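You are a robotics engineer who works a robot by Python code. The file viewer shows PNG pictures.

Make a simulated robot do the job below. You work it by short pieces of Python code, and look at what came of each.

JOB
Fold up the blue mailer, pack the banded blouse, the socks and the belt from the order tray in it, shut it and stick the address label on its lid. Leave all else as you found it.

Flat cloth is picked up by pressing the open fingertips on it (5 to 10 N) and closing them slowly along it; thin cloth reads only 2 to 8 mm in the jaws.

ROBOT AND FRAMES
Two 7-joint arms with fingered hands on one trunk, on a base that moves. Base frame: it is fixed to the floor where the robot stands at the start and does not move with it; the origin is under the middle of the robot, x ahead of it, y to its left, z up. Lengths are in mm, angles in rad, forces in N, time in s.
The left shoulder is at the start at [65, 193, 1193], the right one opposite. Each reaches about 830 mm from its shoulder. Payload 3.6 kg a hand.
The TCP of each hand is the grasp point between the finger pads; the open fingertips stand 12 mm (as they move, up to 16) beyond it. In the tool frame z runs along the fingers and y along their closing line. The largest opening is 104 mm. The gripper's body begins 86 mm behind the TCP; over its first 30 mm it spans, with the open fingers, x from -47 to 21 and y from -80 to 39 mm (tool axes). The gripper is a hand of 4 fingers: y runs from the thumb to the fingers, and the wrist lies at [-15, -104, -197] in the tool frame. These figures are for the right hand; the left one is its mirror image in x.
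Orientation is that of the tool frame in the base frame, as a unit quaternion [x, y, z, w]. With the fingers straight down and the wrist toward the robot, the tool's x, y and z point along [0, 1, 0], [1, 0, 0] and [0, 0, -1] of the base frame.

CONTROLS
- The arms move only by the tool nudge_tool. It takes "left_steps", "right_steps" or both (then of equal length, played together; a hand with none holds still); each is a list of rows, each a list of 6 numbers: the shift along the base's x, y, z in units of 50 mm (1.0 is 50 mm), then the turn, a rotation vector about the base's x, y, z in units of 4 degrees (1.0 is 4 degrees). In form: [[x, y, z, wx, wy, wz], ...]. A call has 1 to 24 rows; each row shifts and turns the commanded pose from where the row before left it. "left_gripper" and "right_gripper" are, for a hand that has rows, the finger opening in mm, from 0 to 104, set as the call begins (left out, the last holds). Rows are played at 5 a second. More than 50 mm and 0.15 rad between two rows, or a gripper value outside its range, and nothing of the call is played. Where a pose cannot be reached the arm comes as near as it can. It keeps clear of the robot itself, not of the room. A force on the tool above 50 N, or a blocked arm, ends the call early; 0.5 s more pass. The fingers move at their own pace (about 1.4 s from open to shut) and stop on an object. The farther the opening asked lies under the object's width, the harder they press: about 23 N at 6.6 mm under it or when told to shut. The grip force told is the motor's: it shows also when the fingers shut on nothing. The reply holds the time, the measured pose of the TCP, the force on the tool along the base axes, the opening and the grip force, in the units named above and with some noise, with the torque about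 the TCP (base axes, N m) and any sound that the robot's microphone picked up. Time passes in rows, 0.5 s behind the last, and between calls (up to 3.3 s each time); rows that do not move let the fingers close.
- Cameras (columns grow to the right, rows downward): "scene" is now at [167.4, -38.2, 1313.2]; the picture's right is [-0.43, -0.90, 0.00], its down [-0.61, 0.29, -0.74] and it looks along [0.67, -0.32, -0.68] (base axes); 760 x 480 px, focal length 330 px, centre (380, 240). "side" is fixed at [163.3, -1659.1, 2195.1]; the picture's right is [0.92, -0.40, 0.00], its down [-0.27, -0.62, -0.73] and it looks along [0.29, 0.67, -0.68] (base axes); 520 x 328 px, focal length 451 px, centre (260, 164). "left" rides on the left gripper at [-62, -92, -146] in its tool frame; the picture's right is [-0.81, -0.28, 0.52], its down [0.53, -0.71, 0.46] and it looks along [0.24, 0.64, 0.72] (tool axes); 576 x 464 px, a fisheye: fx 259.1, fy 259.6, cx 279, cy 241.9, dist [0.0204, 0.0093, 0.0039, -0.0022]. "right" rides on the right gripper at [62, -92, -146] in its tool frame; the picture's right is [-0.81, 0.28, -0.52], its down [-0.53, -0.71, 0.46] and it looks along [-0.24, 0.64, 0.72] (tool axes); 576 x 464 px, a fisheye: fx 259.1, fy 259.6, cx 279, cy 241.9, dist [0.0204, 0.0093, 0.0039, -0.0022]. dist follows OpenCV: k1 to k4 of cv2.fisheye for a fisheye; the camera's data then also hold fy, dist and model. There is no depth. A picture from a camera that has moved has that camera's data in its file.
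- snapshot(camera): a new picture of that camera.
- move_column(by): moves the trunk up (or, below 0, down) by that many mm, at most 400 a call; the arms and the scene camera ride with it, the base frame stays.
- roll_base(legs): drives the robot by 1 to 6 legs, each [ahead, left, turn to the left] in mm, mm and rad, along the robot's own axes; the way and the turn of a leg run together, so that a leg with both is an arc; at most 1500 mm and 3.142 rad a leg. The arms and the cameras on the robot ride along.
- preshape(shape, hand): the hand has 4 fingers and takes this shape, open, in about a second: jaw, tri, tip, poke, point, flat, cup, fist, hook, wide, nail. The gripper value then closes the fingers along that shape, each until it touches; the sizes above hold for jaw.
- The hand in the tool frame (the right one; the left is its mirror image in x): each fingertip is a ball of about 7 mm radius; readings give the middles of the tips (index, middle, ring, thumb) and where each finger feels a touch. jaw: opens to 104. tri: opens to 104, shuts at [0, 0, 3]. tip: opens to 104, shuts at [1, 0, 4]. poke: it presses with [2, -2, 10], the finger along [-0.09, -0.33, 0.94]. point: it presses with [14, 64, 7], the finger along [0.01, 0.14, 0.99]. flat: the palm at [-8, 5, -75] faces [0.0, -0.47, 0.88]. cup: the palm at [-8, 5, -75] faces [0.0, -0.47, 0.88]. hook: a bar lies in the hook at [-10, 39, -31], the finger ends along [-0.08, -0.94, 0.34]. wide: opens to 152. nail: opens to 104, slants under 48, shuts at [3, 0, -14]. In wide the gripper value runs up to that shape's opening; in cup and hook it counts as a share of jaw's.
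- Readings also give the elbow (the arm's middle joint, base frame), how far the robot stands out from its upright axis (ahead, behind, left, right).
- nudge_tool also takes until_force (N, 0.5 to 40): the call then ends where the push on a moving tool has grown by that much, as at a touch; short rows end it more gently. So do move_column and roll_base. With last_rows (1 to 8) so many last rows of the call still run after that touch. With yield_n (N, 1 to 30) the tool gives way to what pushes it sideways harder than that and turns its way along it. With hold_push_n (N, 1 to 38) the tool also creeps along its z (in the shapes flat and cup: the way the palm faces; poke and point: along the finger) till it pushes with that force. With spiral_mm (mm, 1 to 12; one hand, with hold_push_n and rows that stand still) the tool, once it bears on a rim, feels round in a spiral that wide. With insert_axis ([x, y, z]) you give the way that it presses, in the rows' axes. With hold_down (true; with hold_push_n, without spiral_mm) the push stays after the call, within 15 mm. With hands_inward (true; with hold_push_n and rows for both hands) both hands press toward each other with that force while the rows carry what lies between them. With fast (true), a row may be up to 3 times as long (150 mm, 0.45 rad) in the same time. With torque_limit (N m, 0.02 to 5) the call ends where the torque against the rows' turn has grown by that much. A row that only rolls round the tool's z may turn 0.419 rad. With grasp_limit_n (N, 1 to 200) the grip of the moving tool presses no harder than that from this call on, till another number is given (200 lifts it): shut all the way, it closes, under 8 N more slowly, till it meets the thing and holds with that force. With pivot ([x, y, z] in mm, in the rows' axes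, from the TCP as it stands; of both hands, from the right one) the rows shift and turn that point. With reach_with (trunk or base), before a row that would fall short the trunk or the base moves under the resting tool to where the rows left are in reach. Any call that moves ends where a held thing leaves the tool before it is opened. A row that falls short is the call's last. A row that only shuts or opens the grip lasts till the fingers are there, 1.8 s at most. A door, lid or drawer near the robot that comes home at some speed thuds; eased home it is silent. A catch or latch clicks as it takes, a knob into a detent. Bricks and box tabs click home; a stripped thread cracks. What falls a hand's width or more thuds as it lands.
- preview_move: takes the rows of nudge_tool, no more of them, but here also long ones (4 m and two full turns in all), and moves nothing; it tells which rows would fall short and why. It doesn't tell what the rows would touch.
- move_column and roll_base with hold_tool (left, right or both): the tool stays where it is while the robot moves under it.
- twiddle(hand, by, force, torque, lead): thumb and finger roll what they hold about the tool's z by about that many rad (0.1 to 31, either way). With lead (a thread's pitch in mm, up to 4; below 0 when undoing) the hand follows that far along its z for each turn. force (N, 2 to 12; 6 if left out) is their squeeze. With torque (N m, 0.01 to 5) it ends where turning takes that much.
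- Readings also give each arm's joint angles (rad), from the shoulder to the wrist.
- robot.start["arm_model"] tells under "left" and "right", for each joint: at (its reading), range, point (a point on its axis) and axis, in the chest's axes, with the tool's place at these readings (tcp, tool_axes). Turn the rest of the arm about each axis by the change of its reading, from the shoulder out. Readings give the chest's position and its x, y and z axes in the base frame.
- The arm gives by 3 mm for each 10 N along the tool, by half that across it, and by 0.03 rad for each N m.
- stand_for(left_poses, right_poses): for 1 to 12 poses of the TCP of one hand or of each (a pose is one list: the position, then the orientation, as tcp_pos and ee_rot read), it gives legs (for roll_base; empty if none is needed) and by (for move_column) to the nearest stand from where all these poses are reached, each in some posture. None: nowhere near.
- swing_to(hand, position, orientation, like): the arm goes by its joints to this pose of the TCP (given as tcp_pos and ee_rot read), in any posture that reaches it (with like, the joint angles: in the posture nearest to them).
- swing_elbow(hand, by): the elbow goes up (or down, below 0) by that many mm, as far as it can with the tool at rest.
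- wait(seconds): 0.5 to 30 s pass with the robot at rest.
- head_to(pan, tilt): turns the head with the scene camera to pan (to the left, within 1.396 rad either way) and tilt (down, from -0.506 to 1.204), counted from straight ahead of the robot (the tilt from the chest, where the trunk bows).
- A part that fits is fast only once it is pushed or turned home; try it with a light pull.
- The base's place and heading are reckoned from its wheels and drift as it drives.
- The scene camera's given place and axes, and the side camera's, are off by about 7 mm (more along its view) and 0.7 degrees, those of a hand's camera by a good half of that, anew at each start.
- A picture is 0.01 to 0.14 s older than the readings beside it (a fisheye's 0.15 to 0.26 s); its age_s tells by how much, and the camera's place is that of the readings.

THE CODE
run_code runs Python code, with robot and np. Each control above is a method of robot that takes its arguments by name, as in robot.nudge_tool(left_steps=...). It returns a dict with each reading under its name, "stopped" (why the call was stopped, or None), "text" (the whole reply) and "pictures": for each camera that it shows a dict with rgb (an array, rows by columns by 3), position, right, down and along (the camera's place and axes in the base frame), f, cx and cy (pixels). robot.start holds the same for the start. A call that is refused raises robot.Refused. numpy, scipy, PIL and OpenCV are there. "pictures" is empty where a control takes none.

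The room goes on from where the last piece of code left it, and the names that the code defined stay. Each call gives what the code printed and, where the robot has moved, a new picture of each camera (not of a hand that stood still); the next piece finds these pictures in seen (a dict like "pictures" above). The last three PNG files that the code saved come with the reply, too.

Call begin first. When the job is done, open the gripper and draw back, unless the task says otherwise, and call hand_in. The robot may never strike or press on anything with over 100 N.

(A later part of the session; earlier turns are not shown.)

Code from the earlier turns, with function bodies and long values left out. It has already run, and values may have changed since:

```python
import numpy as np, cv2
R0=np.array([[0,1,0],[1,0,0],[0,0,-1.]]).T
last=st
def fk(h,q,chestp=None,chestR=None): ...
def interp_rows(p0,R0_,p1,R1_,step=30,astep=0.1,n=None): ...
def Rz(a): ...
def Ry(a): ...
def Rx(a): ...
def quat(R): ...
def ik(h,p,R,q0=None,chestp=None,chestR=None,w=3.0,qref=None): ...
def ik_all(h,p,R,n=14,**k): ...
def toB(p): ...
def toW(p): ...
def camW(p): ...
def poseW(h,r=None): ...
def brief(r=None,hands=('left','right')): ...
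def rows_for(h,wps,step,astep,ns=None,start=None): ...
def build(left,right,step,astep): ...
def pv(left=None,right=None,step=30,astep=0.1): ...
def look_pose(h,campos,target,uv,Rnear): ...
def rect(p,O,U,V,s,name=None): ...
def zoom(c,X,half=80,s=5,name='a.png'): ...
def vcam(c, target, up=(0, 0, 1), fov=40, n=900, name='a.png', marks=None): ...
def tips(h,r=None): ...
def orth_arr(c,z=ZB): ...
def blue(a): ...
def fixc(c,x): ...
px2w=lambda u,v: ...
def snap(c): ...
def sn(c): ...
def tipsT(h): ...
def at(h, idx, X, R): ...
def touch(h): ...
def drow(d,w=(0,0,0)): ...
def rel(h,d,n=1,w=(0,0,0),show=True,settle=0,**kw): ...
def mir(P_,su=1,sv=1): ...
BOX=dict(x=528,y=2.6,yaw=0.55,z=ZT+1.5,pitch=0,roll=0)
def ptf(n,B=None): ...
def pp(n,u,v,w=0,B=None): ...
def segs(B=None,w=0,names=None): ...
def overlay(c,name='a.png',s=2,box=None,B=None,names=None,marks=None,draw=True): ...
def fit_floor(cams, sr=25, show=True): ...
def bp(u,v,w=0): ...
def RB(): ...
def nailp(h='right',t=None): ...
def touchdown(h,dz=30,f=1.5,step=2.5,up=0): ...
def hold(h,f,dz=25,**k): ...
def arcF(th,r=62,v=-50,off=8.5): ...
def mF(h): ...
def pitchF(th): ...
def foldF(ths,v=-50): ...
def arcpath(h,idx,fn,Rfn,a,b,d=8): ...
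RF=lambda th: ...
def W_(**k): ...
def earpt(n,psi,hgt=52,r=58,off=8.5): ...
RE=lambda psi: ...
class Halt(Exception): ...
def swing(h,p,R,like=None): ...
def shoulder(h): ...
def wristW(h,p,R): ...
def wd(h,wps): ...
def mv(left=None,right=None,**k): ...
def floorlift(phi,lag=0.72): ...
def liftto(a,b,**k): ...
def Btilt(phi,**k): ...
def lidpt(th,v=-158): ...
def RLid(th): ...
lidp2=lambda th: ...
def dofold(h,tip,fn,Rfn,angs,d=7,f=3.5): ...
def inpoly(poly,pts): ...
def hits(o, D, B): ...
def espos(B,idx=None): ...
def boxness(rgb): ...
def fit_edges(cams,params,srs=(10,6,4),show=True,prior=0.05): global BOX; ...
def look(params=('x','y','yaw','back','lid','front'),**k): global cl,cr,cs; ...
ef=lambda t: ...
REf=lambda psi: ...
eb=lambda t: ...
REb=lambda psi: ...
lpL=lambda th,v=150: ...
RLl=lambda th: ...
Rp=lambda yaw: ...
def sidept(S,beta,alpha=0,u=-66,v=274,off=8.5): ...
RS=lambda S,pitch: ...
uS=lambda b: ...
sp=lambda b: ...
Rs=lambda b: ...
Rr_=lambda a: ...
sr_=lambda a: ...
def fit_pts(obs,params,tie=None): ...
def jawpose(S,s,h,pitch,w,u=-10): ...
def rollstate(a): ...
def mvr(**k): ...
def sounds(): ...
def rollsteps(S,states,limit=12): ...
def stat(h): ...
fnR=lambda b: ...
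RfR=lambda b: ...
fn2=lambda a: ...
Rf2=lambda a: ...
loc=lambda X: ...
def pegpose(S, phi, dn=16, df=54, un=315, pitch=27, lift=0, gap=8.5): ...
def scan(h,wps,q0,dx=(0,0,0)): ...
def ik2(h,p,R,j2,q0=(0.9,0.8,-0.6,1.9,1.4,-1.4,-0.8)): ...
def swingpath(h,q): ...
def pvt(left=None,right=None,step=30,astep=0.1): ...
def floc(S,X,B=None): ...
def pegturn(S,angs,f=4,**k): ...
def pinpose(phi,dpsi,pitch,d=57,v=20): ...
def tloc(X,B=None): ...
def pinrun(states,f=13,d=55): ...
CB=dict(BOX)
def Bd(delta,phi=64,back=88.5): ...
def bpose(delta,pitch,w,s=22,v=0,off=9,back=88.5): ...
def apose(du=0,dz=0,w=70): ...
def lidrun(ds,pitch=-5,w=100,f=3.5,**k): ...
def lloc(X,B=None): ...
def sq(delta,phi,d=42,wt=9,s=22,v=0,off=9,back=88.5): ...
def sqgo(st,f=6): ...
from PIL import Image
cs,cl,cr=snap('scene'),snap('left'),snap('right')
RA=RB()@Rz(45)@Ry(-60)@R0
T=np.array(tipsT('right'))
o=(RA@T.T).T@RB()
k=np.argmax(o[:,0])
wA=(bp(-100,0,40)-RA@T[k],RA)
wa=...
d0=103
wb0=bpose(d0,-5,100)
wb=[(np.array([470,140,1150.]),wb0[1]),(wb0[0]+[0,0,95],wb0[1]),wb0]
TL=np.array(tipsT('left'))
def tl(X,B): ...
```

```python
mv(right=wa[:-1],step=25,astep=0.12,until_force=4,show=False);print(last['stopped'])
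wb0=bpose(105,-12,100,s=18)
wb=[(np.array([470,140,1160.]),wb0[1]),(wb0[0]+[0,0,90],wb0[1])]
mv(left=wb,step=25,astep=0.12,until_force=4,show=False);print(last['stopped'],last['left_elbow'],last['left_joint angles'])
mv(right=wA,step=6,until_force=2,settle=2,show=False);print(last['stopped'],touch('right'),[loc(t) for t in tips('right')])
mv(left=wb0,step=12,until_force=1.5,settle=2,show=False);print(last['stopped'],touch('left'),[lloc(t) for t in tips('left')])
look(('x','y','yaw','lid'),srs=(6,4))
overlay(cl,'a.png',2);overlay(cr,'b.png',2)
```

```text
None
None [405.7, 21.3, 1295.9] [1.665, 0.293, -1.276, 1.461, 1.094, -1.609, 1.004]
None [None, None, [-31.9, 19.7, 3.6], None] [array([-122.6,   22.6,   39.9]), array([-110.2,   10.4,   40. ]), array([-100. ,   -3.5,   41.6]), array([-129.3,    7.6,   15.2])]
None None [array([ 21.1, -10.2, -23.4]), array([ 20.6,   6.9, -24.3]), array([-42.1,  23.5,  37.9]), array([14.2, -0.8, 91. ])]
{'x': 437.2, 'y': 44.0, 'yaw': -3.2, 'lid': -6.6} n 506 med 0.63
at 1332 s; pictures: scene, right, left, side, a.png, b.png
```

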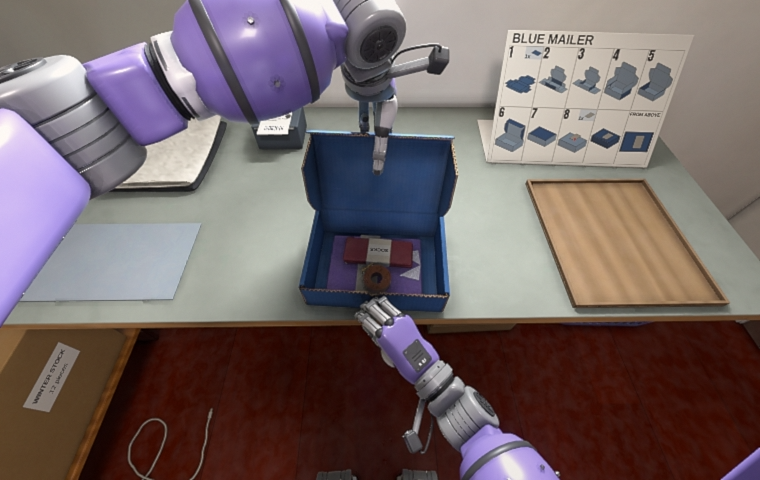

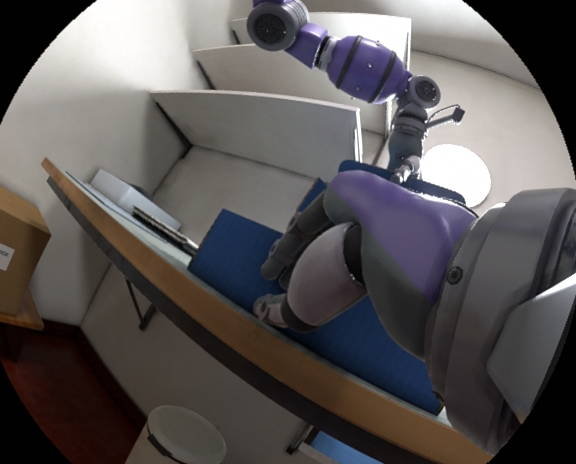

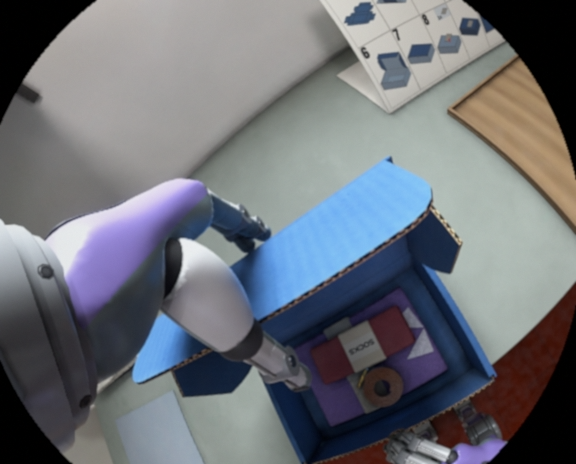

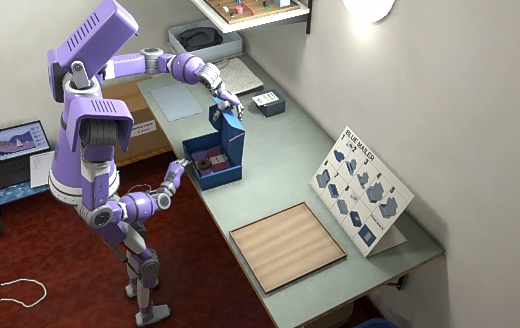

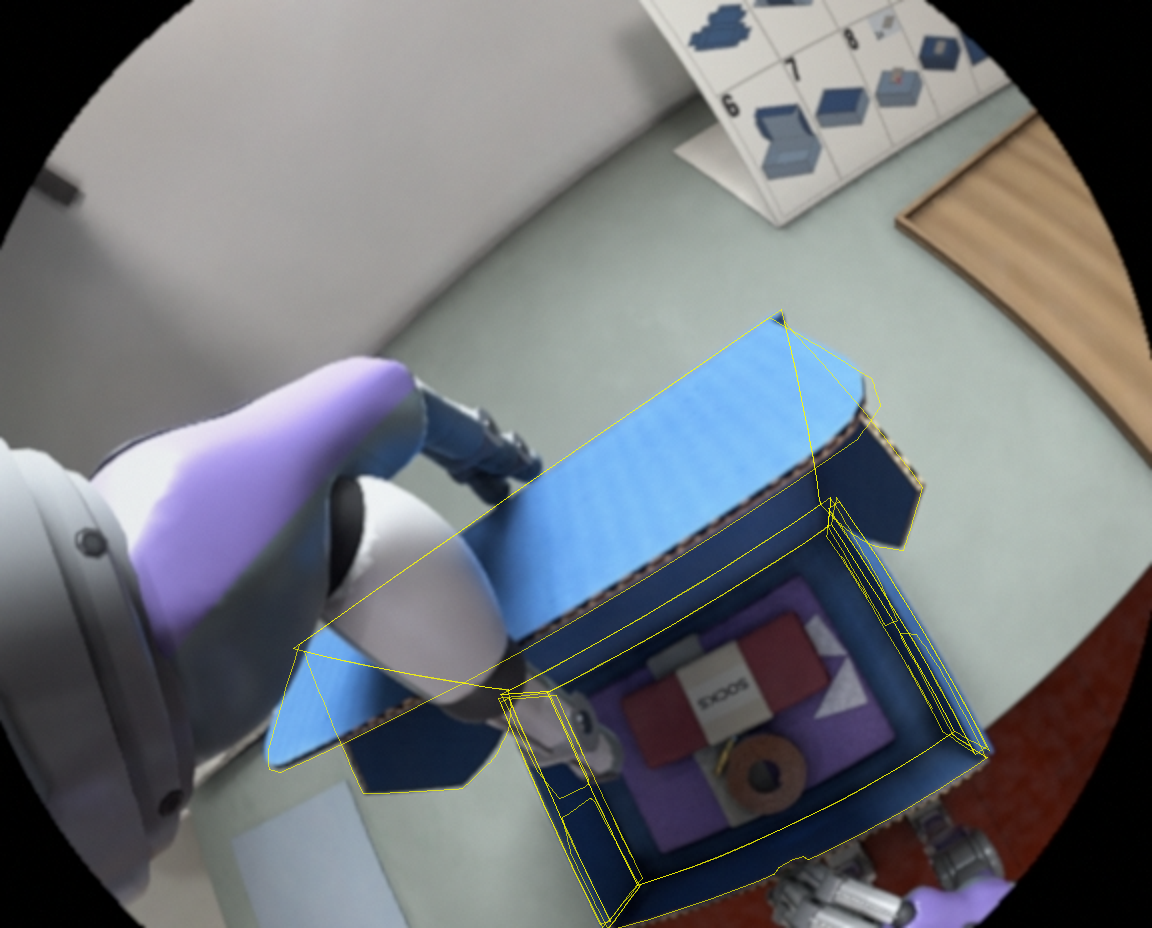

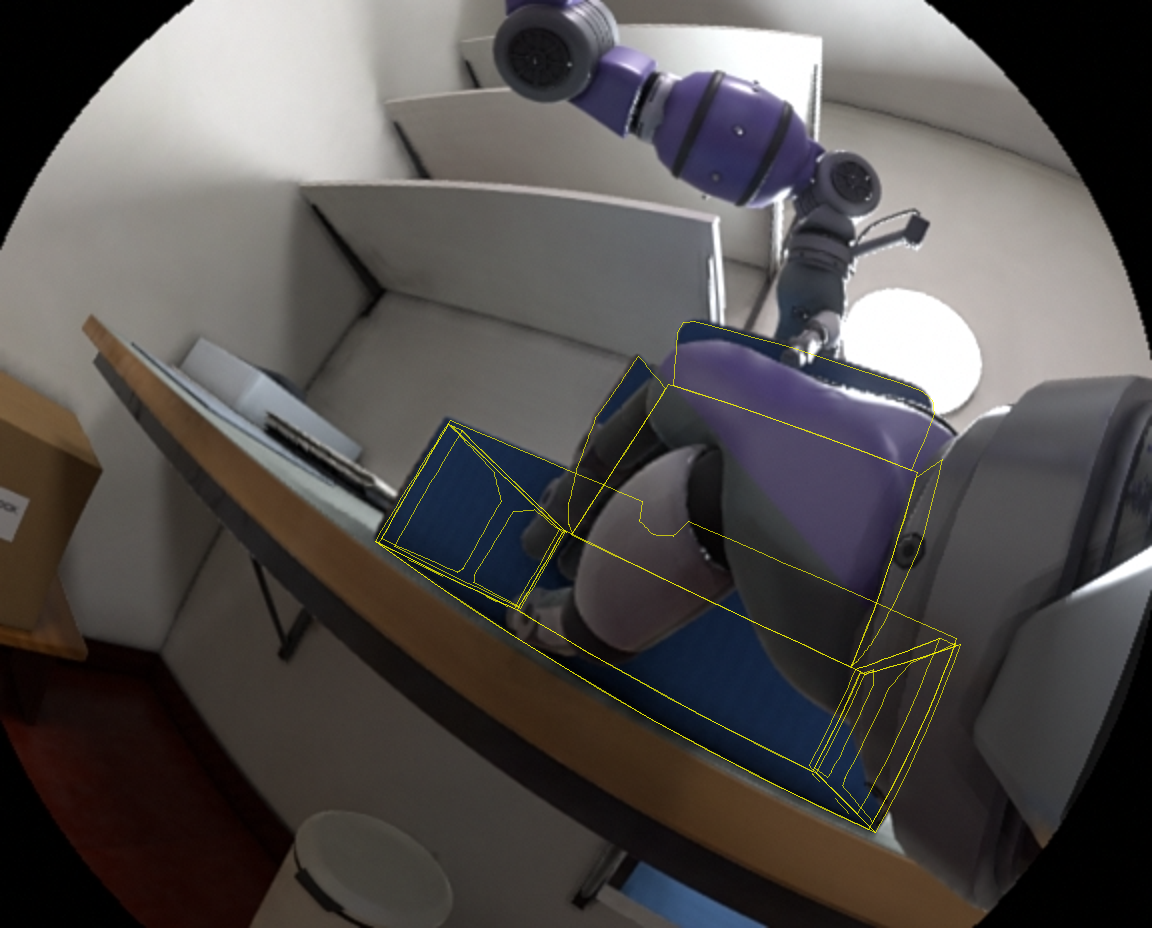

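```python
fit_edges([cs,cl,cr],['x','y','yaw','lid','tuck'],srs=(8,4));print(BOX['tuck'])
CB.update(x=436.5,y=45,yaw=-3.3)
lidrun([105,92,80],pitch=-12,s=18)
lidrun([80,65],pitch=-10,s=20)
print(mF('right'),touch('right'))
BOX.update(lid=180-65-88.5)
look(('x','y','yaw','lid','tuck'),srs=(8,4))
overlay(cl,'a.png',2);overlay(cs,'b.png',4,(270,110,490,330))
```

```text
{'x': 437.3, 'y': 44.0, 'yaw': -3.1, 'lid': -6.5, 'tuck': 66.4} n 532 med 0.86
66.35744307262468
92 None [ 0.4 -0.2 -0.3] [[-8.6, 45.8, -11.2], None, None, None] []
80 None [ 0.8  0.2 -0.3] [[-7.5, 42.7, 8.3], None, None, None] []
65 None [ 2.  -0.5  0.9] [[-8.5, 44.4, 9.0], None, None, None] []
[-0.6 -0.   0.2] [None, None, [-32.1, 19.8, 3.7], None]
{'x': 436.2, 'y': 44.9, 'yaw': -2.8, 'lid': 27.2, 'tuck': 60.3} n 500 med 0.55
at 1340 s; pictures: scene, left, side, a.png, b.png
```

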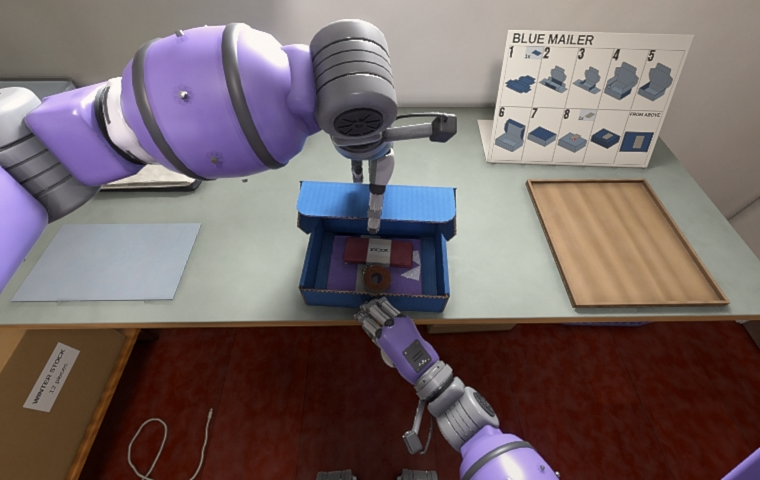

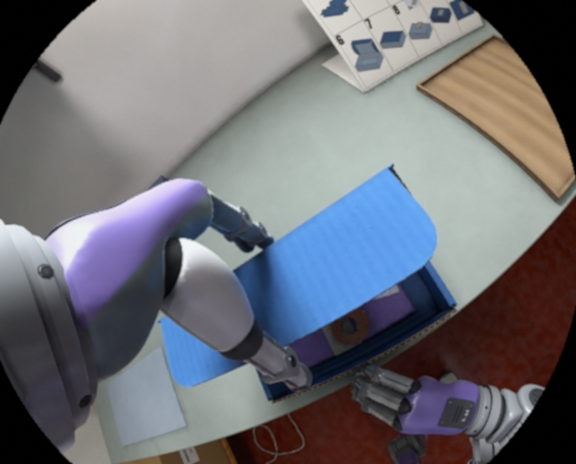

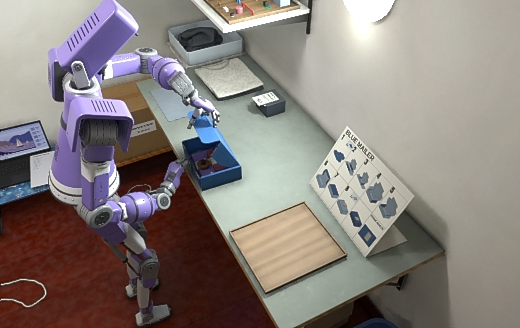

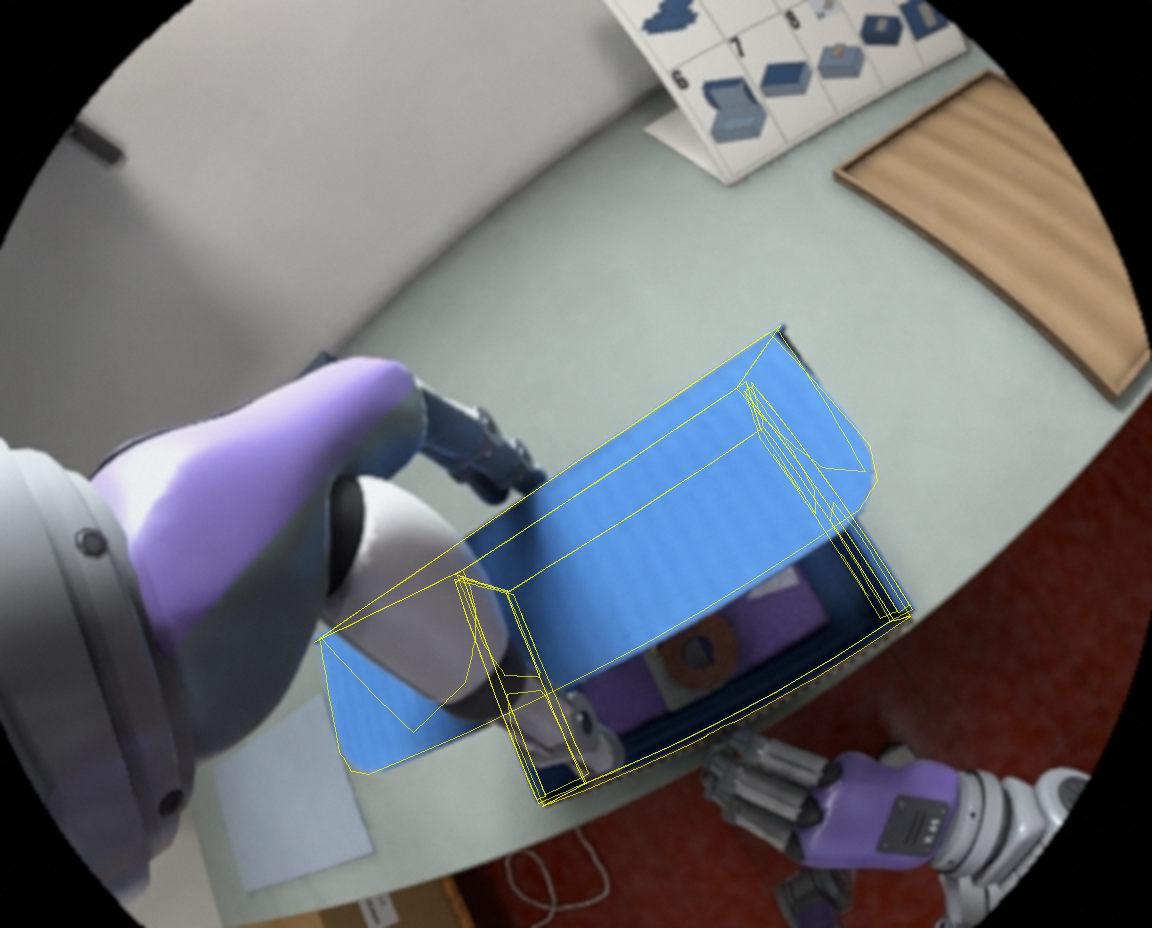

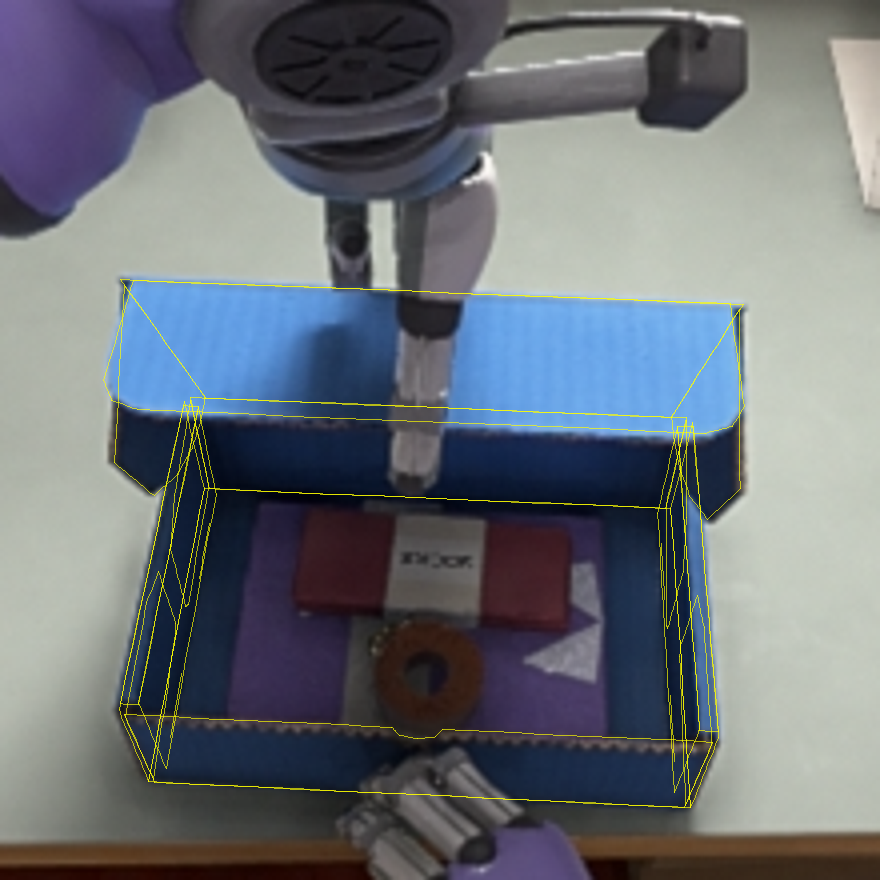

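```python
lidrun([65,57,50],pitch=-8,s=21)
lidrun([50,43,36],pitch=-5,s=22)
print(mF('right'),touch('right'))
BOX.update(lid=180-36-88.5)
look(('x','y','yaw','lid','tuck'),srs=(8,4))
overlay(cl,'a.png',2);overlay(cs,'b.png',4,(270,130,490,350));overlay(cr,'c.png',2)
```

```text
57 None [1.5 0.4 0.3] [[-8.1, 44.5, 9.4], None, None, None] []
50 None [1.6 0.7 0.7] [[-9.5, 45.6, 9.6], None, None, None] []
43 None [ 0.8 -0.2  1.2] [[-8.4, 48.1, 9.6], None, None, None] []
36 None [ 1.1 -0.   0.8] [[-9.0, 54.0, 7.0], [8.5, 54.4, 8.4], None, None] []
[-1.4  0.4 -0. ] [None, None, [-31.4, 19.5, 4.1], None]
{'x': 436.0, 'y': 44.8, 'yaw': -3.3, 'lid': 53.7, 'tuck': 61.1} n 453 med 0.49
at 1346 s; pictures: scene, left, side, a.png, b.png, c.png
```

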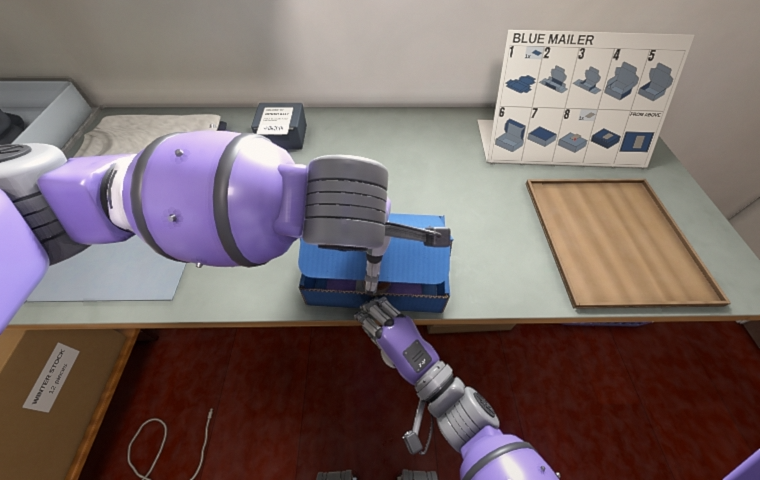

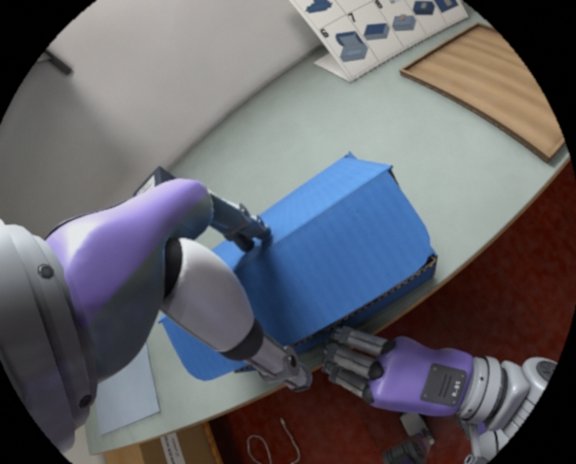

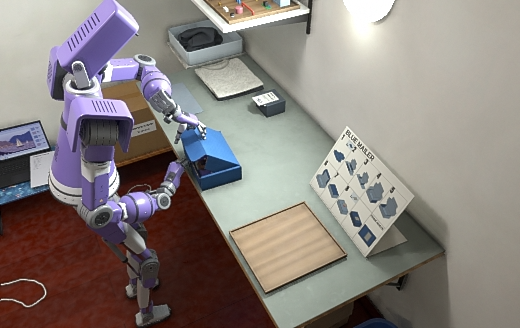

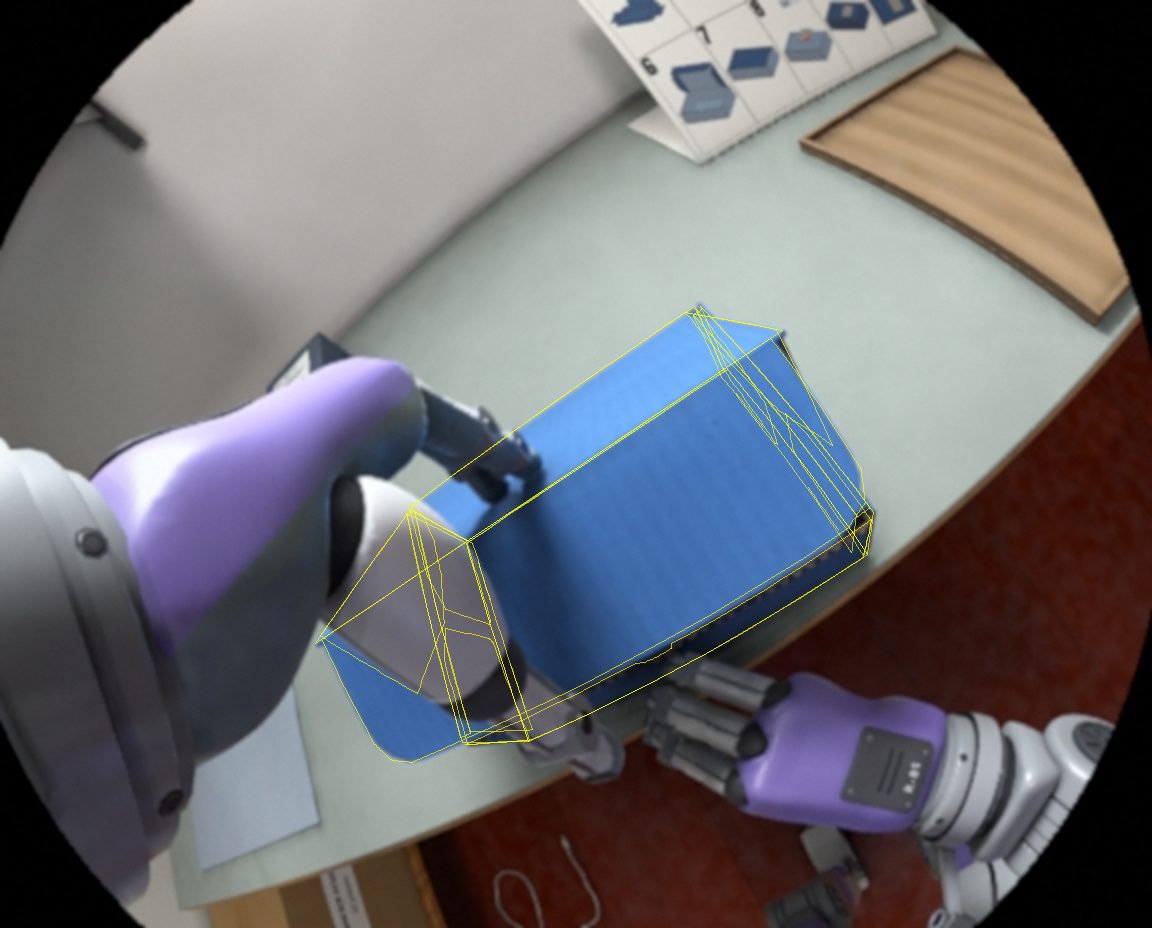

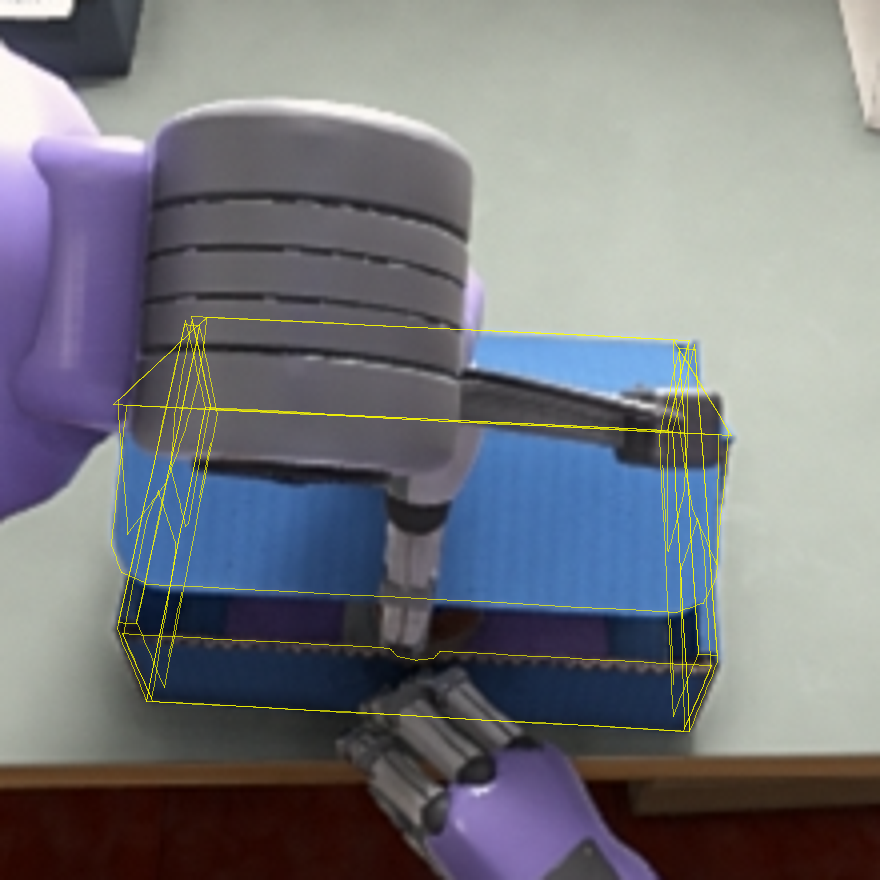

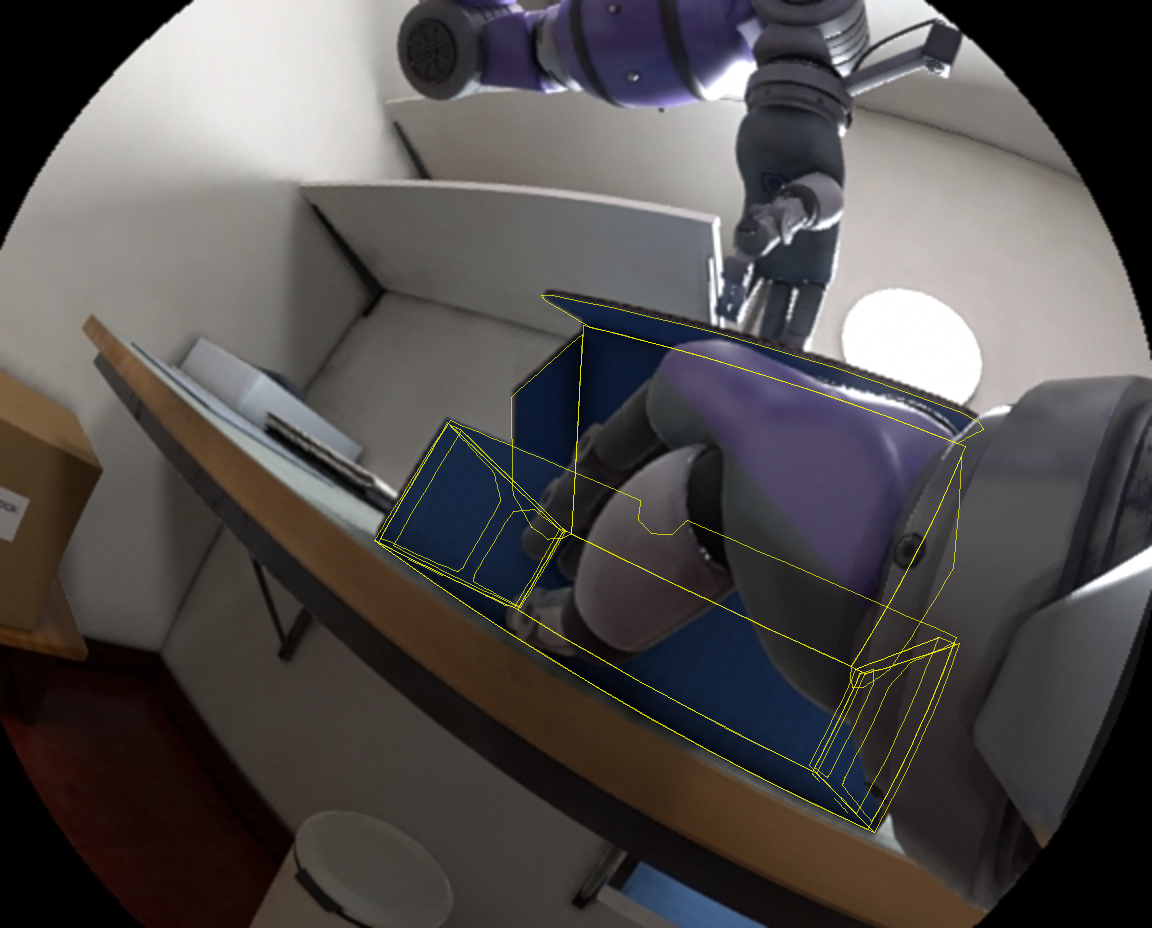

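```python
CB.update(x=436.0,y=44.8,yaw=-3.3)
lidrun([36,30],pitch=-5,s=22)
print(mF('right'))
p,R=poseW('right')
mv(right=[(p+RB()@[-12,0,0],R)],step=4,settle=3,show=False)
print(mF('left'),touch('left'))
wA2=apose(du=14,dz=0)
way=[(p+RB()@[-35,-20,10],R),(np.array([285,-120,900.]),Rz(55)@Ry(-45)@R0),(np.array([400,-190,950.]),Rz(80)@Ry(-15)@R0),(np.array([540,-130,950.]),wA2[1]),(wA2[0]+[0,0,60],wA2[1]),wA2]
print(wd('right',way));pv(right=way,step=25,astep=0.12)
BOX.update(lid=180-32-88.5)
look(('x','y','yaw','lid','tuck'),srs=(8,4))
```

```text
30 None [ 0.9 -0.3  0.8] [[-8.4, 53.8, 8.9], [9.2, 55.1, 9.5], None, None] []
[-0.9 -0.5  0. ]
[ 0.7 -0.4  1.2] [None, [9.8, 54.2, 8.4], None, None]
[452. 406. 463. 503. 527. 550.]
every row is in reach
{'x': 435.6, 'y': 44.6, 'yaw': -3.6, 'lid': 60.5, 'tuck': 61.6} n 453 med 0.5
at 1349 s; pictures: scene, right, left, side
```

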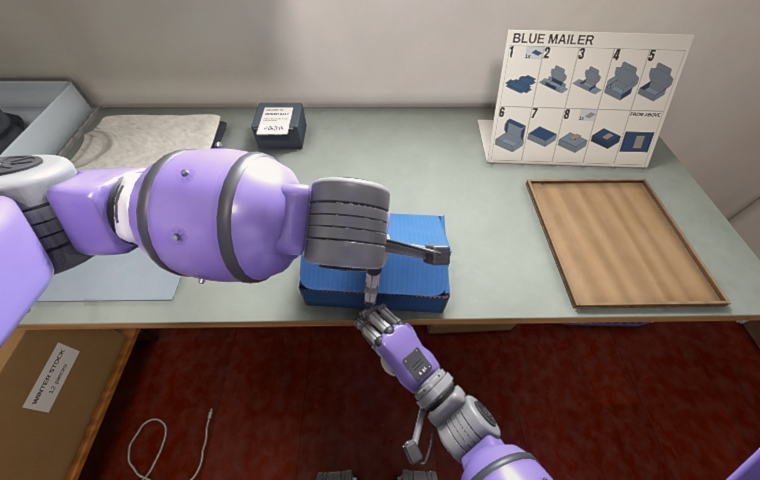

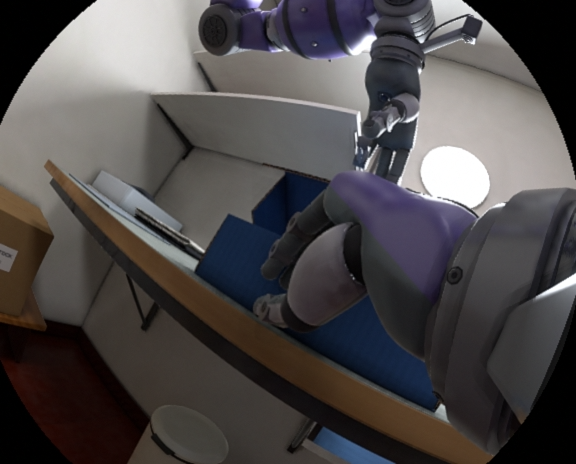

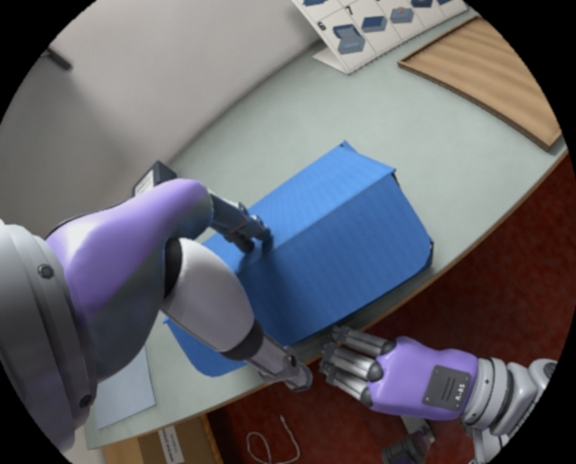

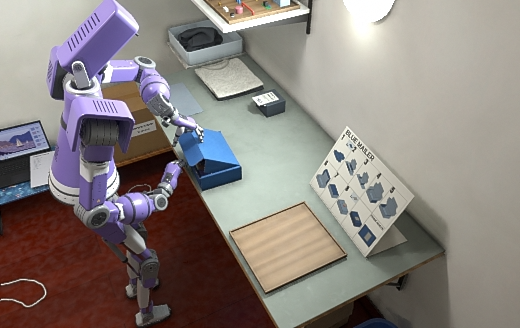

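```python
wside=(np.array([400,-200,940.]),Rz(88)@Ry(-20)@R0)
mv(right=way[:2]+[wside],step=25,astep=0.12,until_force=4,settle=2,show=False);print(last['stopped'])
look(('x','y','yaw','back','lid','tuck','front'),srs=(8,4))
q=vcam(cr,bp(-40,0,110),fov=45,name=None);overlay(q,'a.png',1.2,marks=np.array(tips('left')))
Image.fromarray(q['rgb']).save('b.png')
print([lloc(t) for t in tips('left')],[tloc(t) for t in tips('left')])
```

```text
None
{'x': 435.8, 'y': 44.5, 'yaw': -3.7, 'back': 89.7, 'lid': 59.2, 'tuck': 59.5, 'front': 87.5} n 520 med 0.46
[array([22.1, -6.1, -8.1]), array([23.1, 11.7, -6.9]), array([-59.8,  26. , -32.2]), array([-80.4,   1.5,  42.2])] [array([-18.2,  -6.1,  15. ]), array([-17.6,  11.7,  16.4]), array([  2.6,  26. , -67.8]), array([ 77.1,   1.5, -47.9])]
at 1364 s; pictures: scene, right, side, a.png, b.png
```

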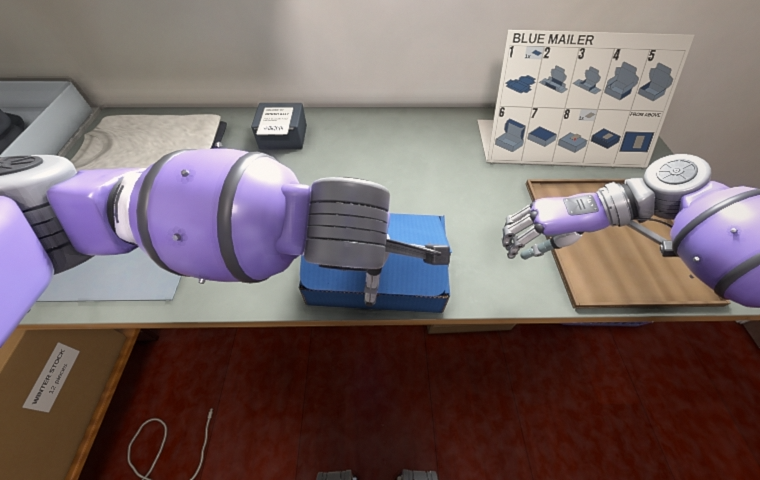

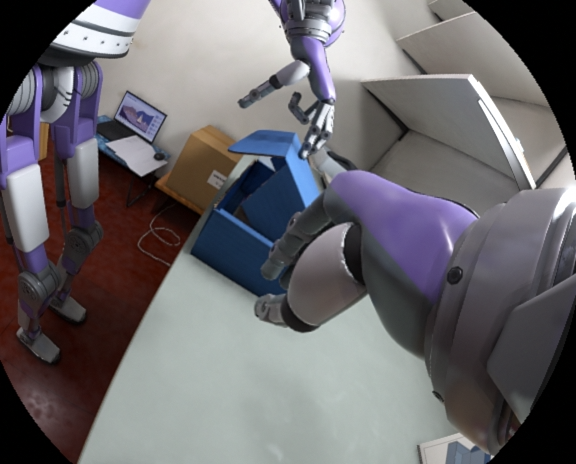

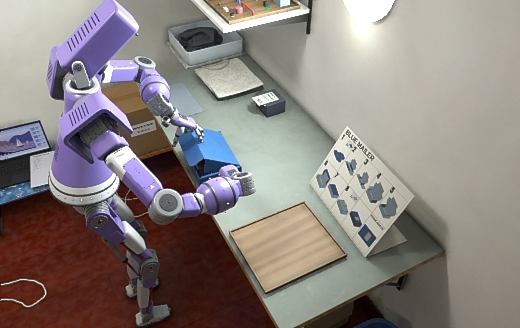

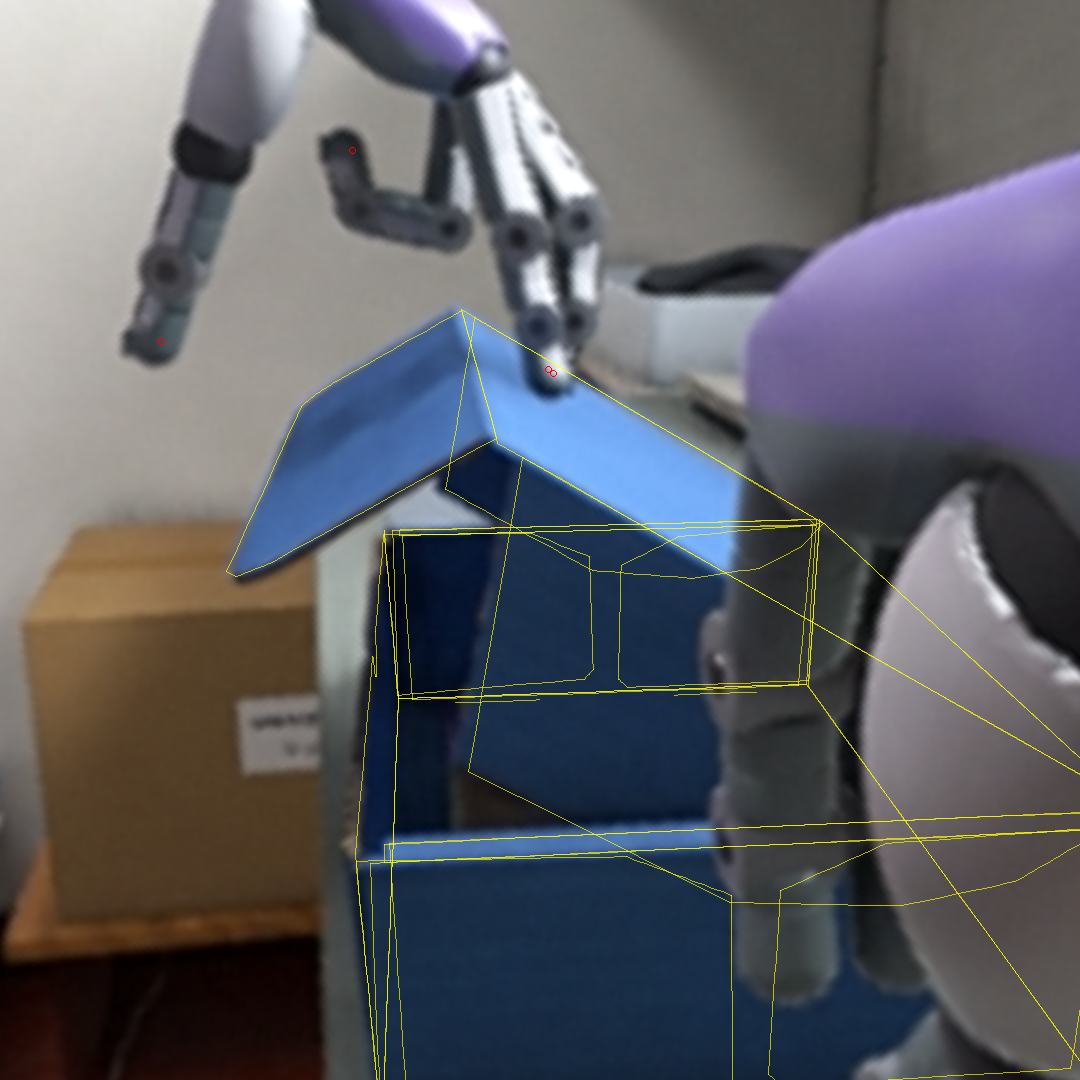

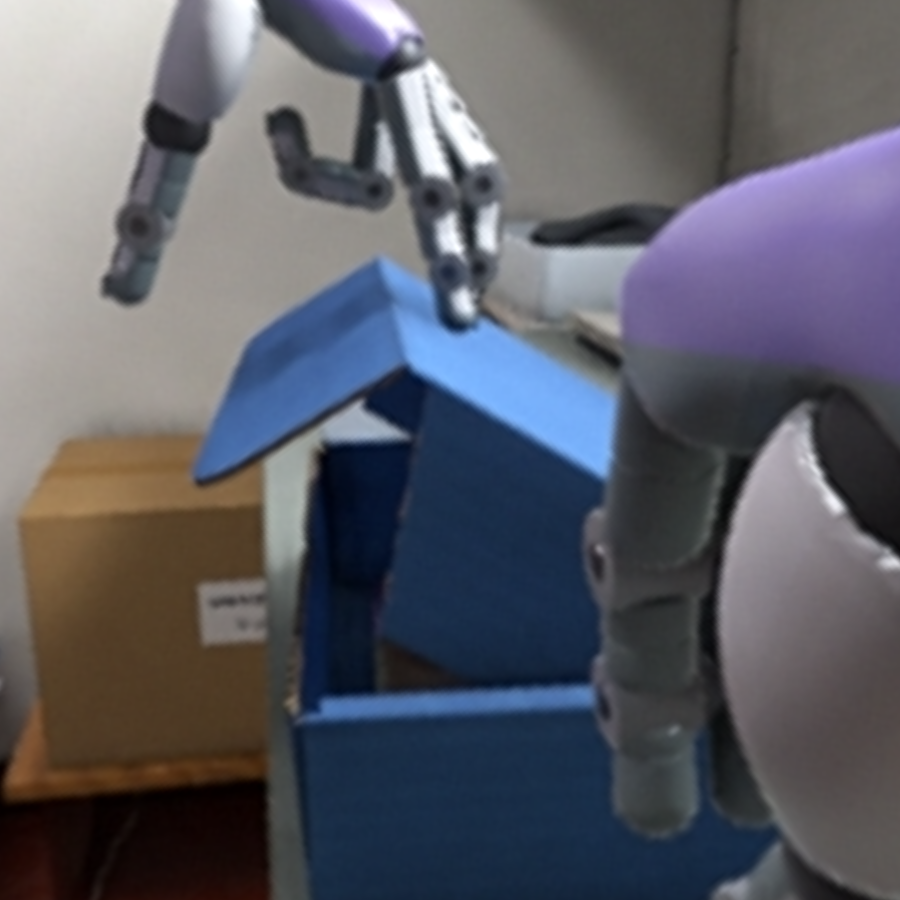

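```python
CB.update(x=435.8,y=44.5,yaw=-3.6)
ST=[dict(delta=a,phi=b,d=43,s=24) for a,b in((30,60),(30,66),(30,72),(29.5,78),(29,84),(28,90),(27,95),(26,100),(25,103),(23,103),(20.5,102),(18.5,100))]
for st in ST: w,o,pi_=sq(**st);print(st,round(o,1),round(pi_,1),w[0])
for w in (92,84,76,68,60,54):
    mvr(left=bpose(30,-5,w,s=24),step=8,show=False,until_force=3)
    if last['stopped']: raise Halt(last['stopped'])
    rel('left',[0,0,0],2,show=False,left_gripper=float(w))
    print(w,last['left_grip_width'],touch('left'),lloc(tips('left')[0]),tloc(tips('left')[3]))
sqgo.o=54
look(('x','y','yaw','back','lid','tuck'),srs=(6,4))
q=vcam(cr,bp(-40,0,110),fov=40,name=None);overlay(q,'a.png',1.2,marks=np.array(tips('left')))
```

```text
{'delta': 30, 'phi': 60, 'd': 43, 's': 24} 53.4 8.1 [367.6  48.8 979.8]
{'delta': 30, 'phi': 66, 'd': 43, 's': 24} 52.5 11.9 [368.2  48.8 977.6]
{'delta': 30, 'phi': 72, 'd': 43, 's': 24} 51.4 15.8 [368.9  48.7 975.5]
{'delta': 29.5, 'phi': 78, 'd': 43, 's': 24} 50.2 20.2 [369.3  48.7 972.1]
{'delta': 29, 'phi': 84, 'd': 43, 's': 24} 48.8 24.6 [369.9  48.6 968.9]
{'delta': 28, 'phi': 90, 'd': 43, 's': 24} 47.3 29.6 [370.1  48.6 964.5]
{'delta': 27, 'phi': 95, 'd': 43, 's': 24} 45.9 34.0 [370.3  48.6 960.5]
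{'delta': 26, 'phi': 100, 'd': 43, 's': 24} 44.4 38.4 [370.7  48.6 956.6]
{'delta': 25, 'phi': 103, 'd': 43, 's': 24} 43.4 41.4 [370.6  48.6 953.3]
{'delta': 23, 'phi': 103, 'd': 43, 's': 24} 43.4 43.4 [368.8  48.7 947.8]
{'delta': 20.5, 'phi': 102, 'd': 43, 's': 24} 43.8 45.2 [366.4  48.9 941. ]
{'delta': 18.5, 'phi': 100, 'd': 43, 's': 24} 44.4 45.9 [364.3  49.  935.7]
92 90.5 [None, [6.7, 51.6, 10.6], None, None] [ 25.9 -10.1  -7.4] [ 71.3  -0.7 -41.8]
84 83.6 [[-9.2, 46.4, 8.8], None, None, None] [ 25.  -10.2  -8.8] [ 62.5  -0.7 -38.3]
76 75.0 [None, [7.9, 47.4, 12.4], None, None] [ 26.7 -10.3  -5.5] [ 57.2  -1.2 -30.4]
68 67.7 [None, [8.4, 40.4, 11.8], None, None] [24.4 -8.8 -8.1] [ 48.5   0.5 -28.4]
60 58.7 [None, [8.3, 37.2, 11.6], None, None] [24.2 -7.  -6.3] [ 44.3   1.1 -24.6]
54 52.9 [None, [8.1, 33.9, 12.1], None, None] [ 26.3 -10.6  -8.2] [ 36.7  -1.3 -21.5]
{'x': 435.7, 'y': 44.5, 'yaw': -3.6, 'back': 90.3, 'lid': 58.8, 'tuck': 60.6} n 457 med 0.44
at 1375 s; pictures: scene, left, side, a.png
```

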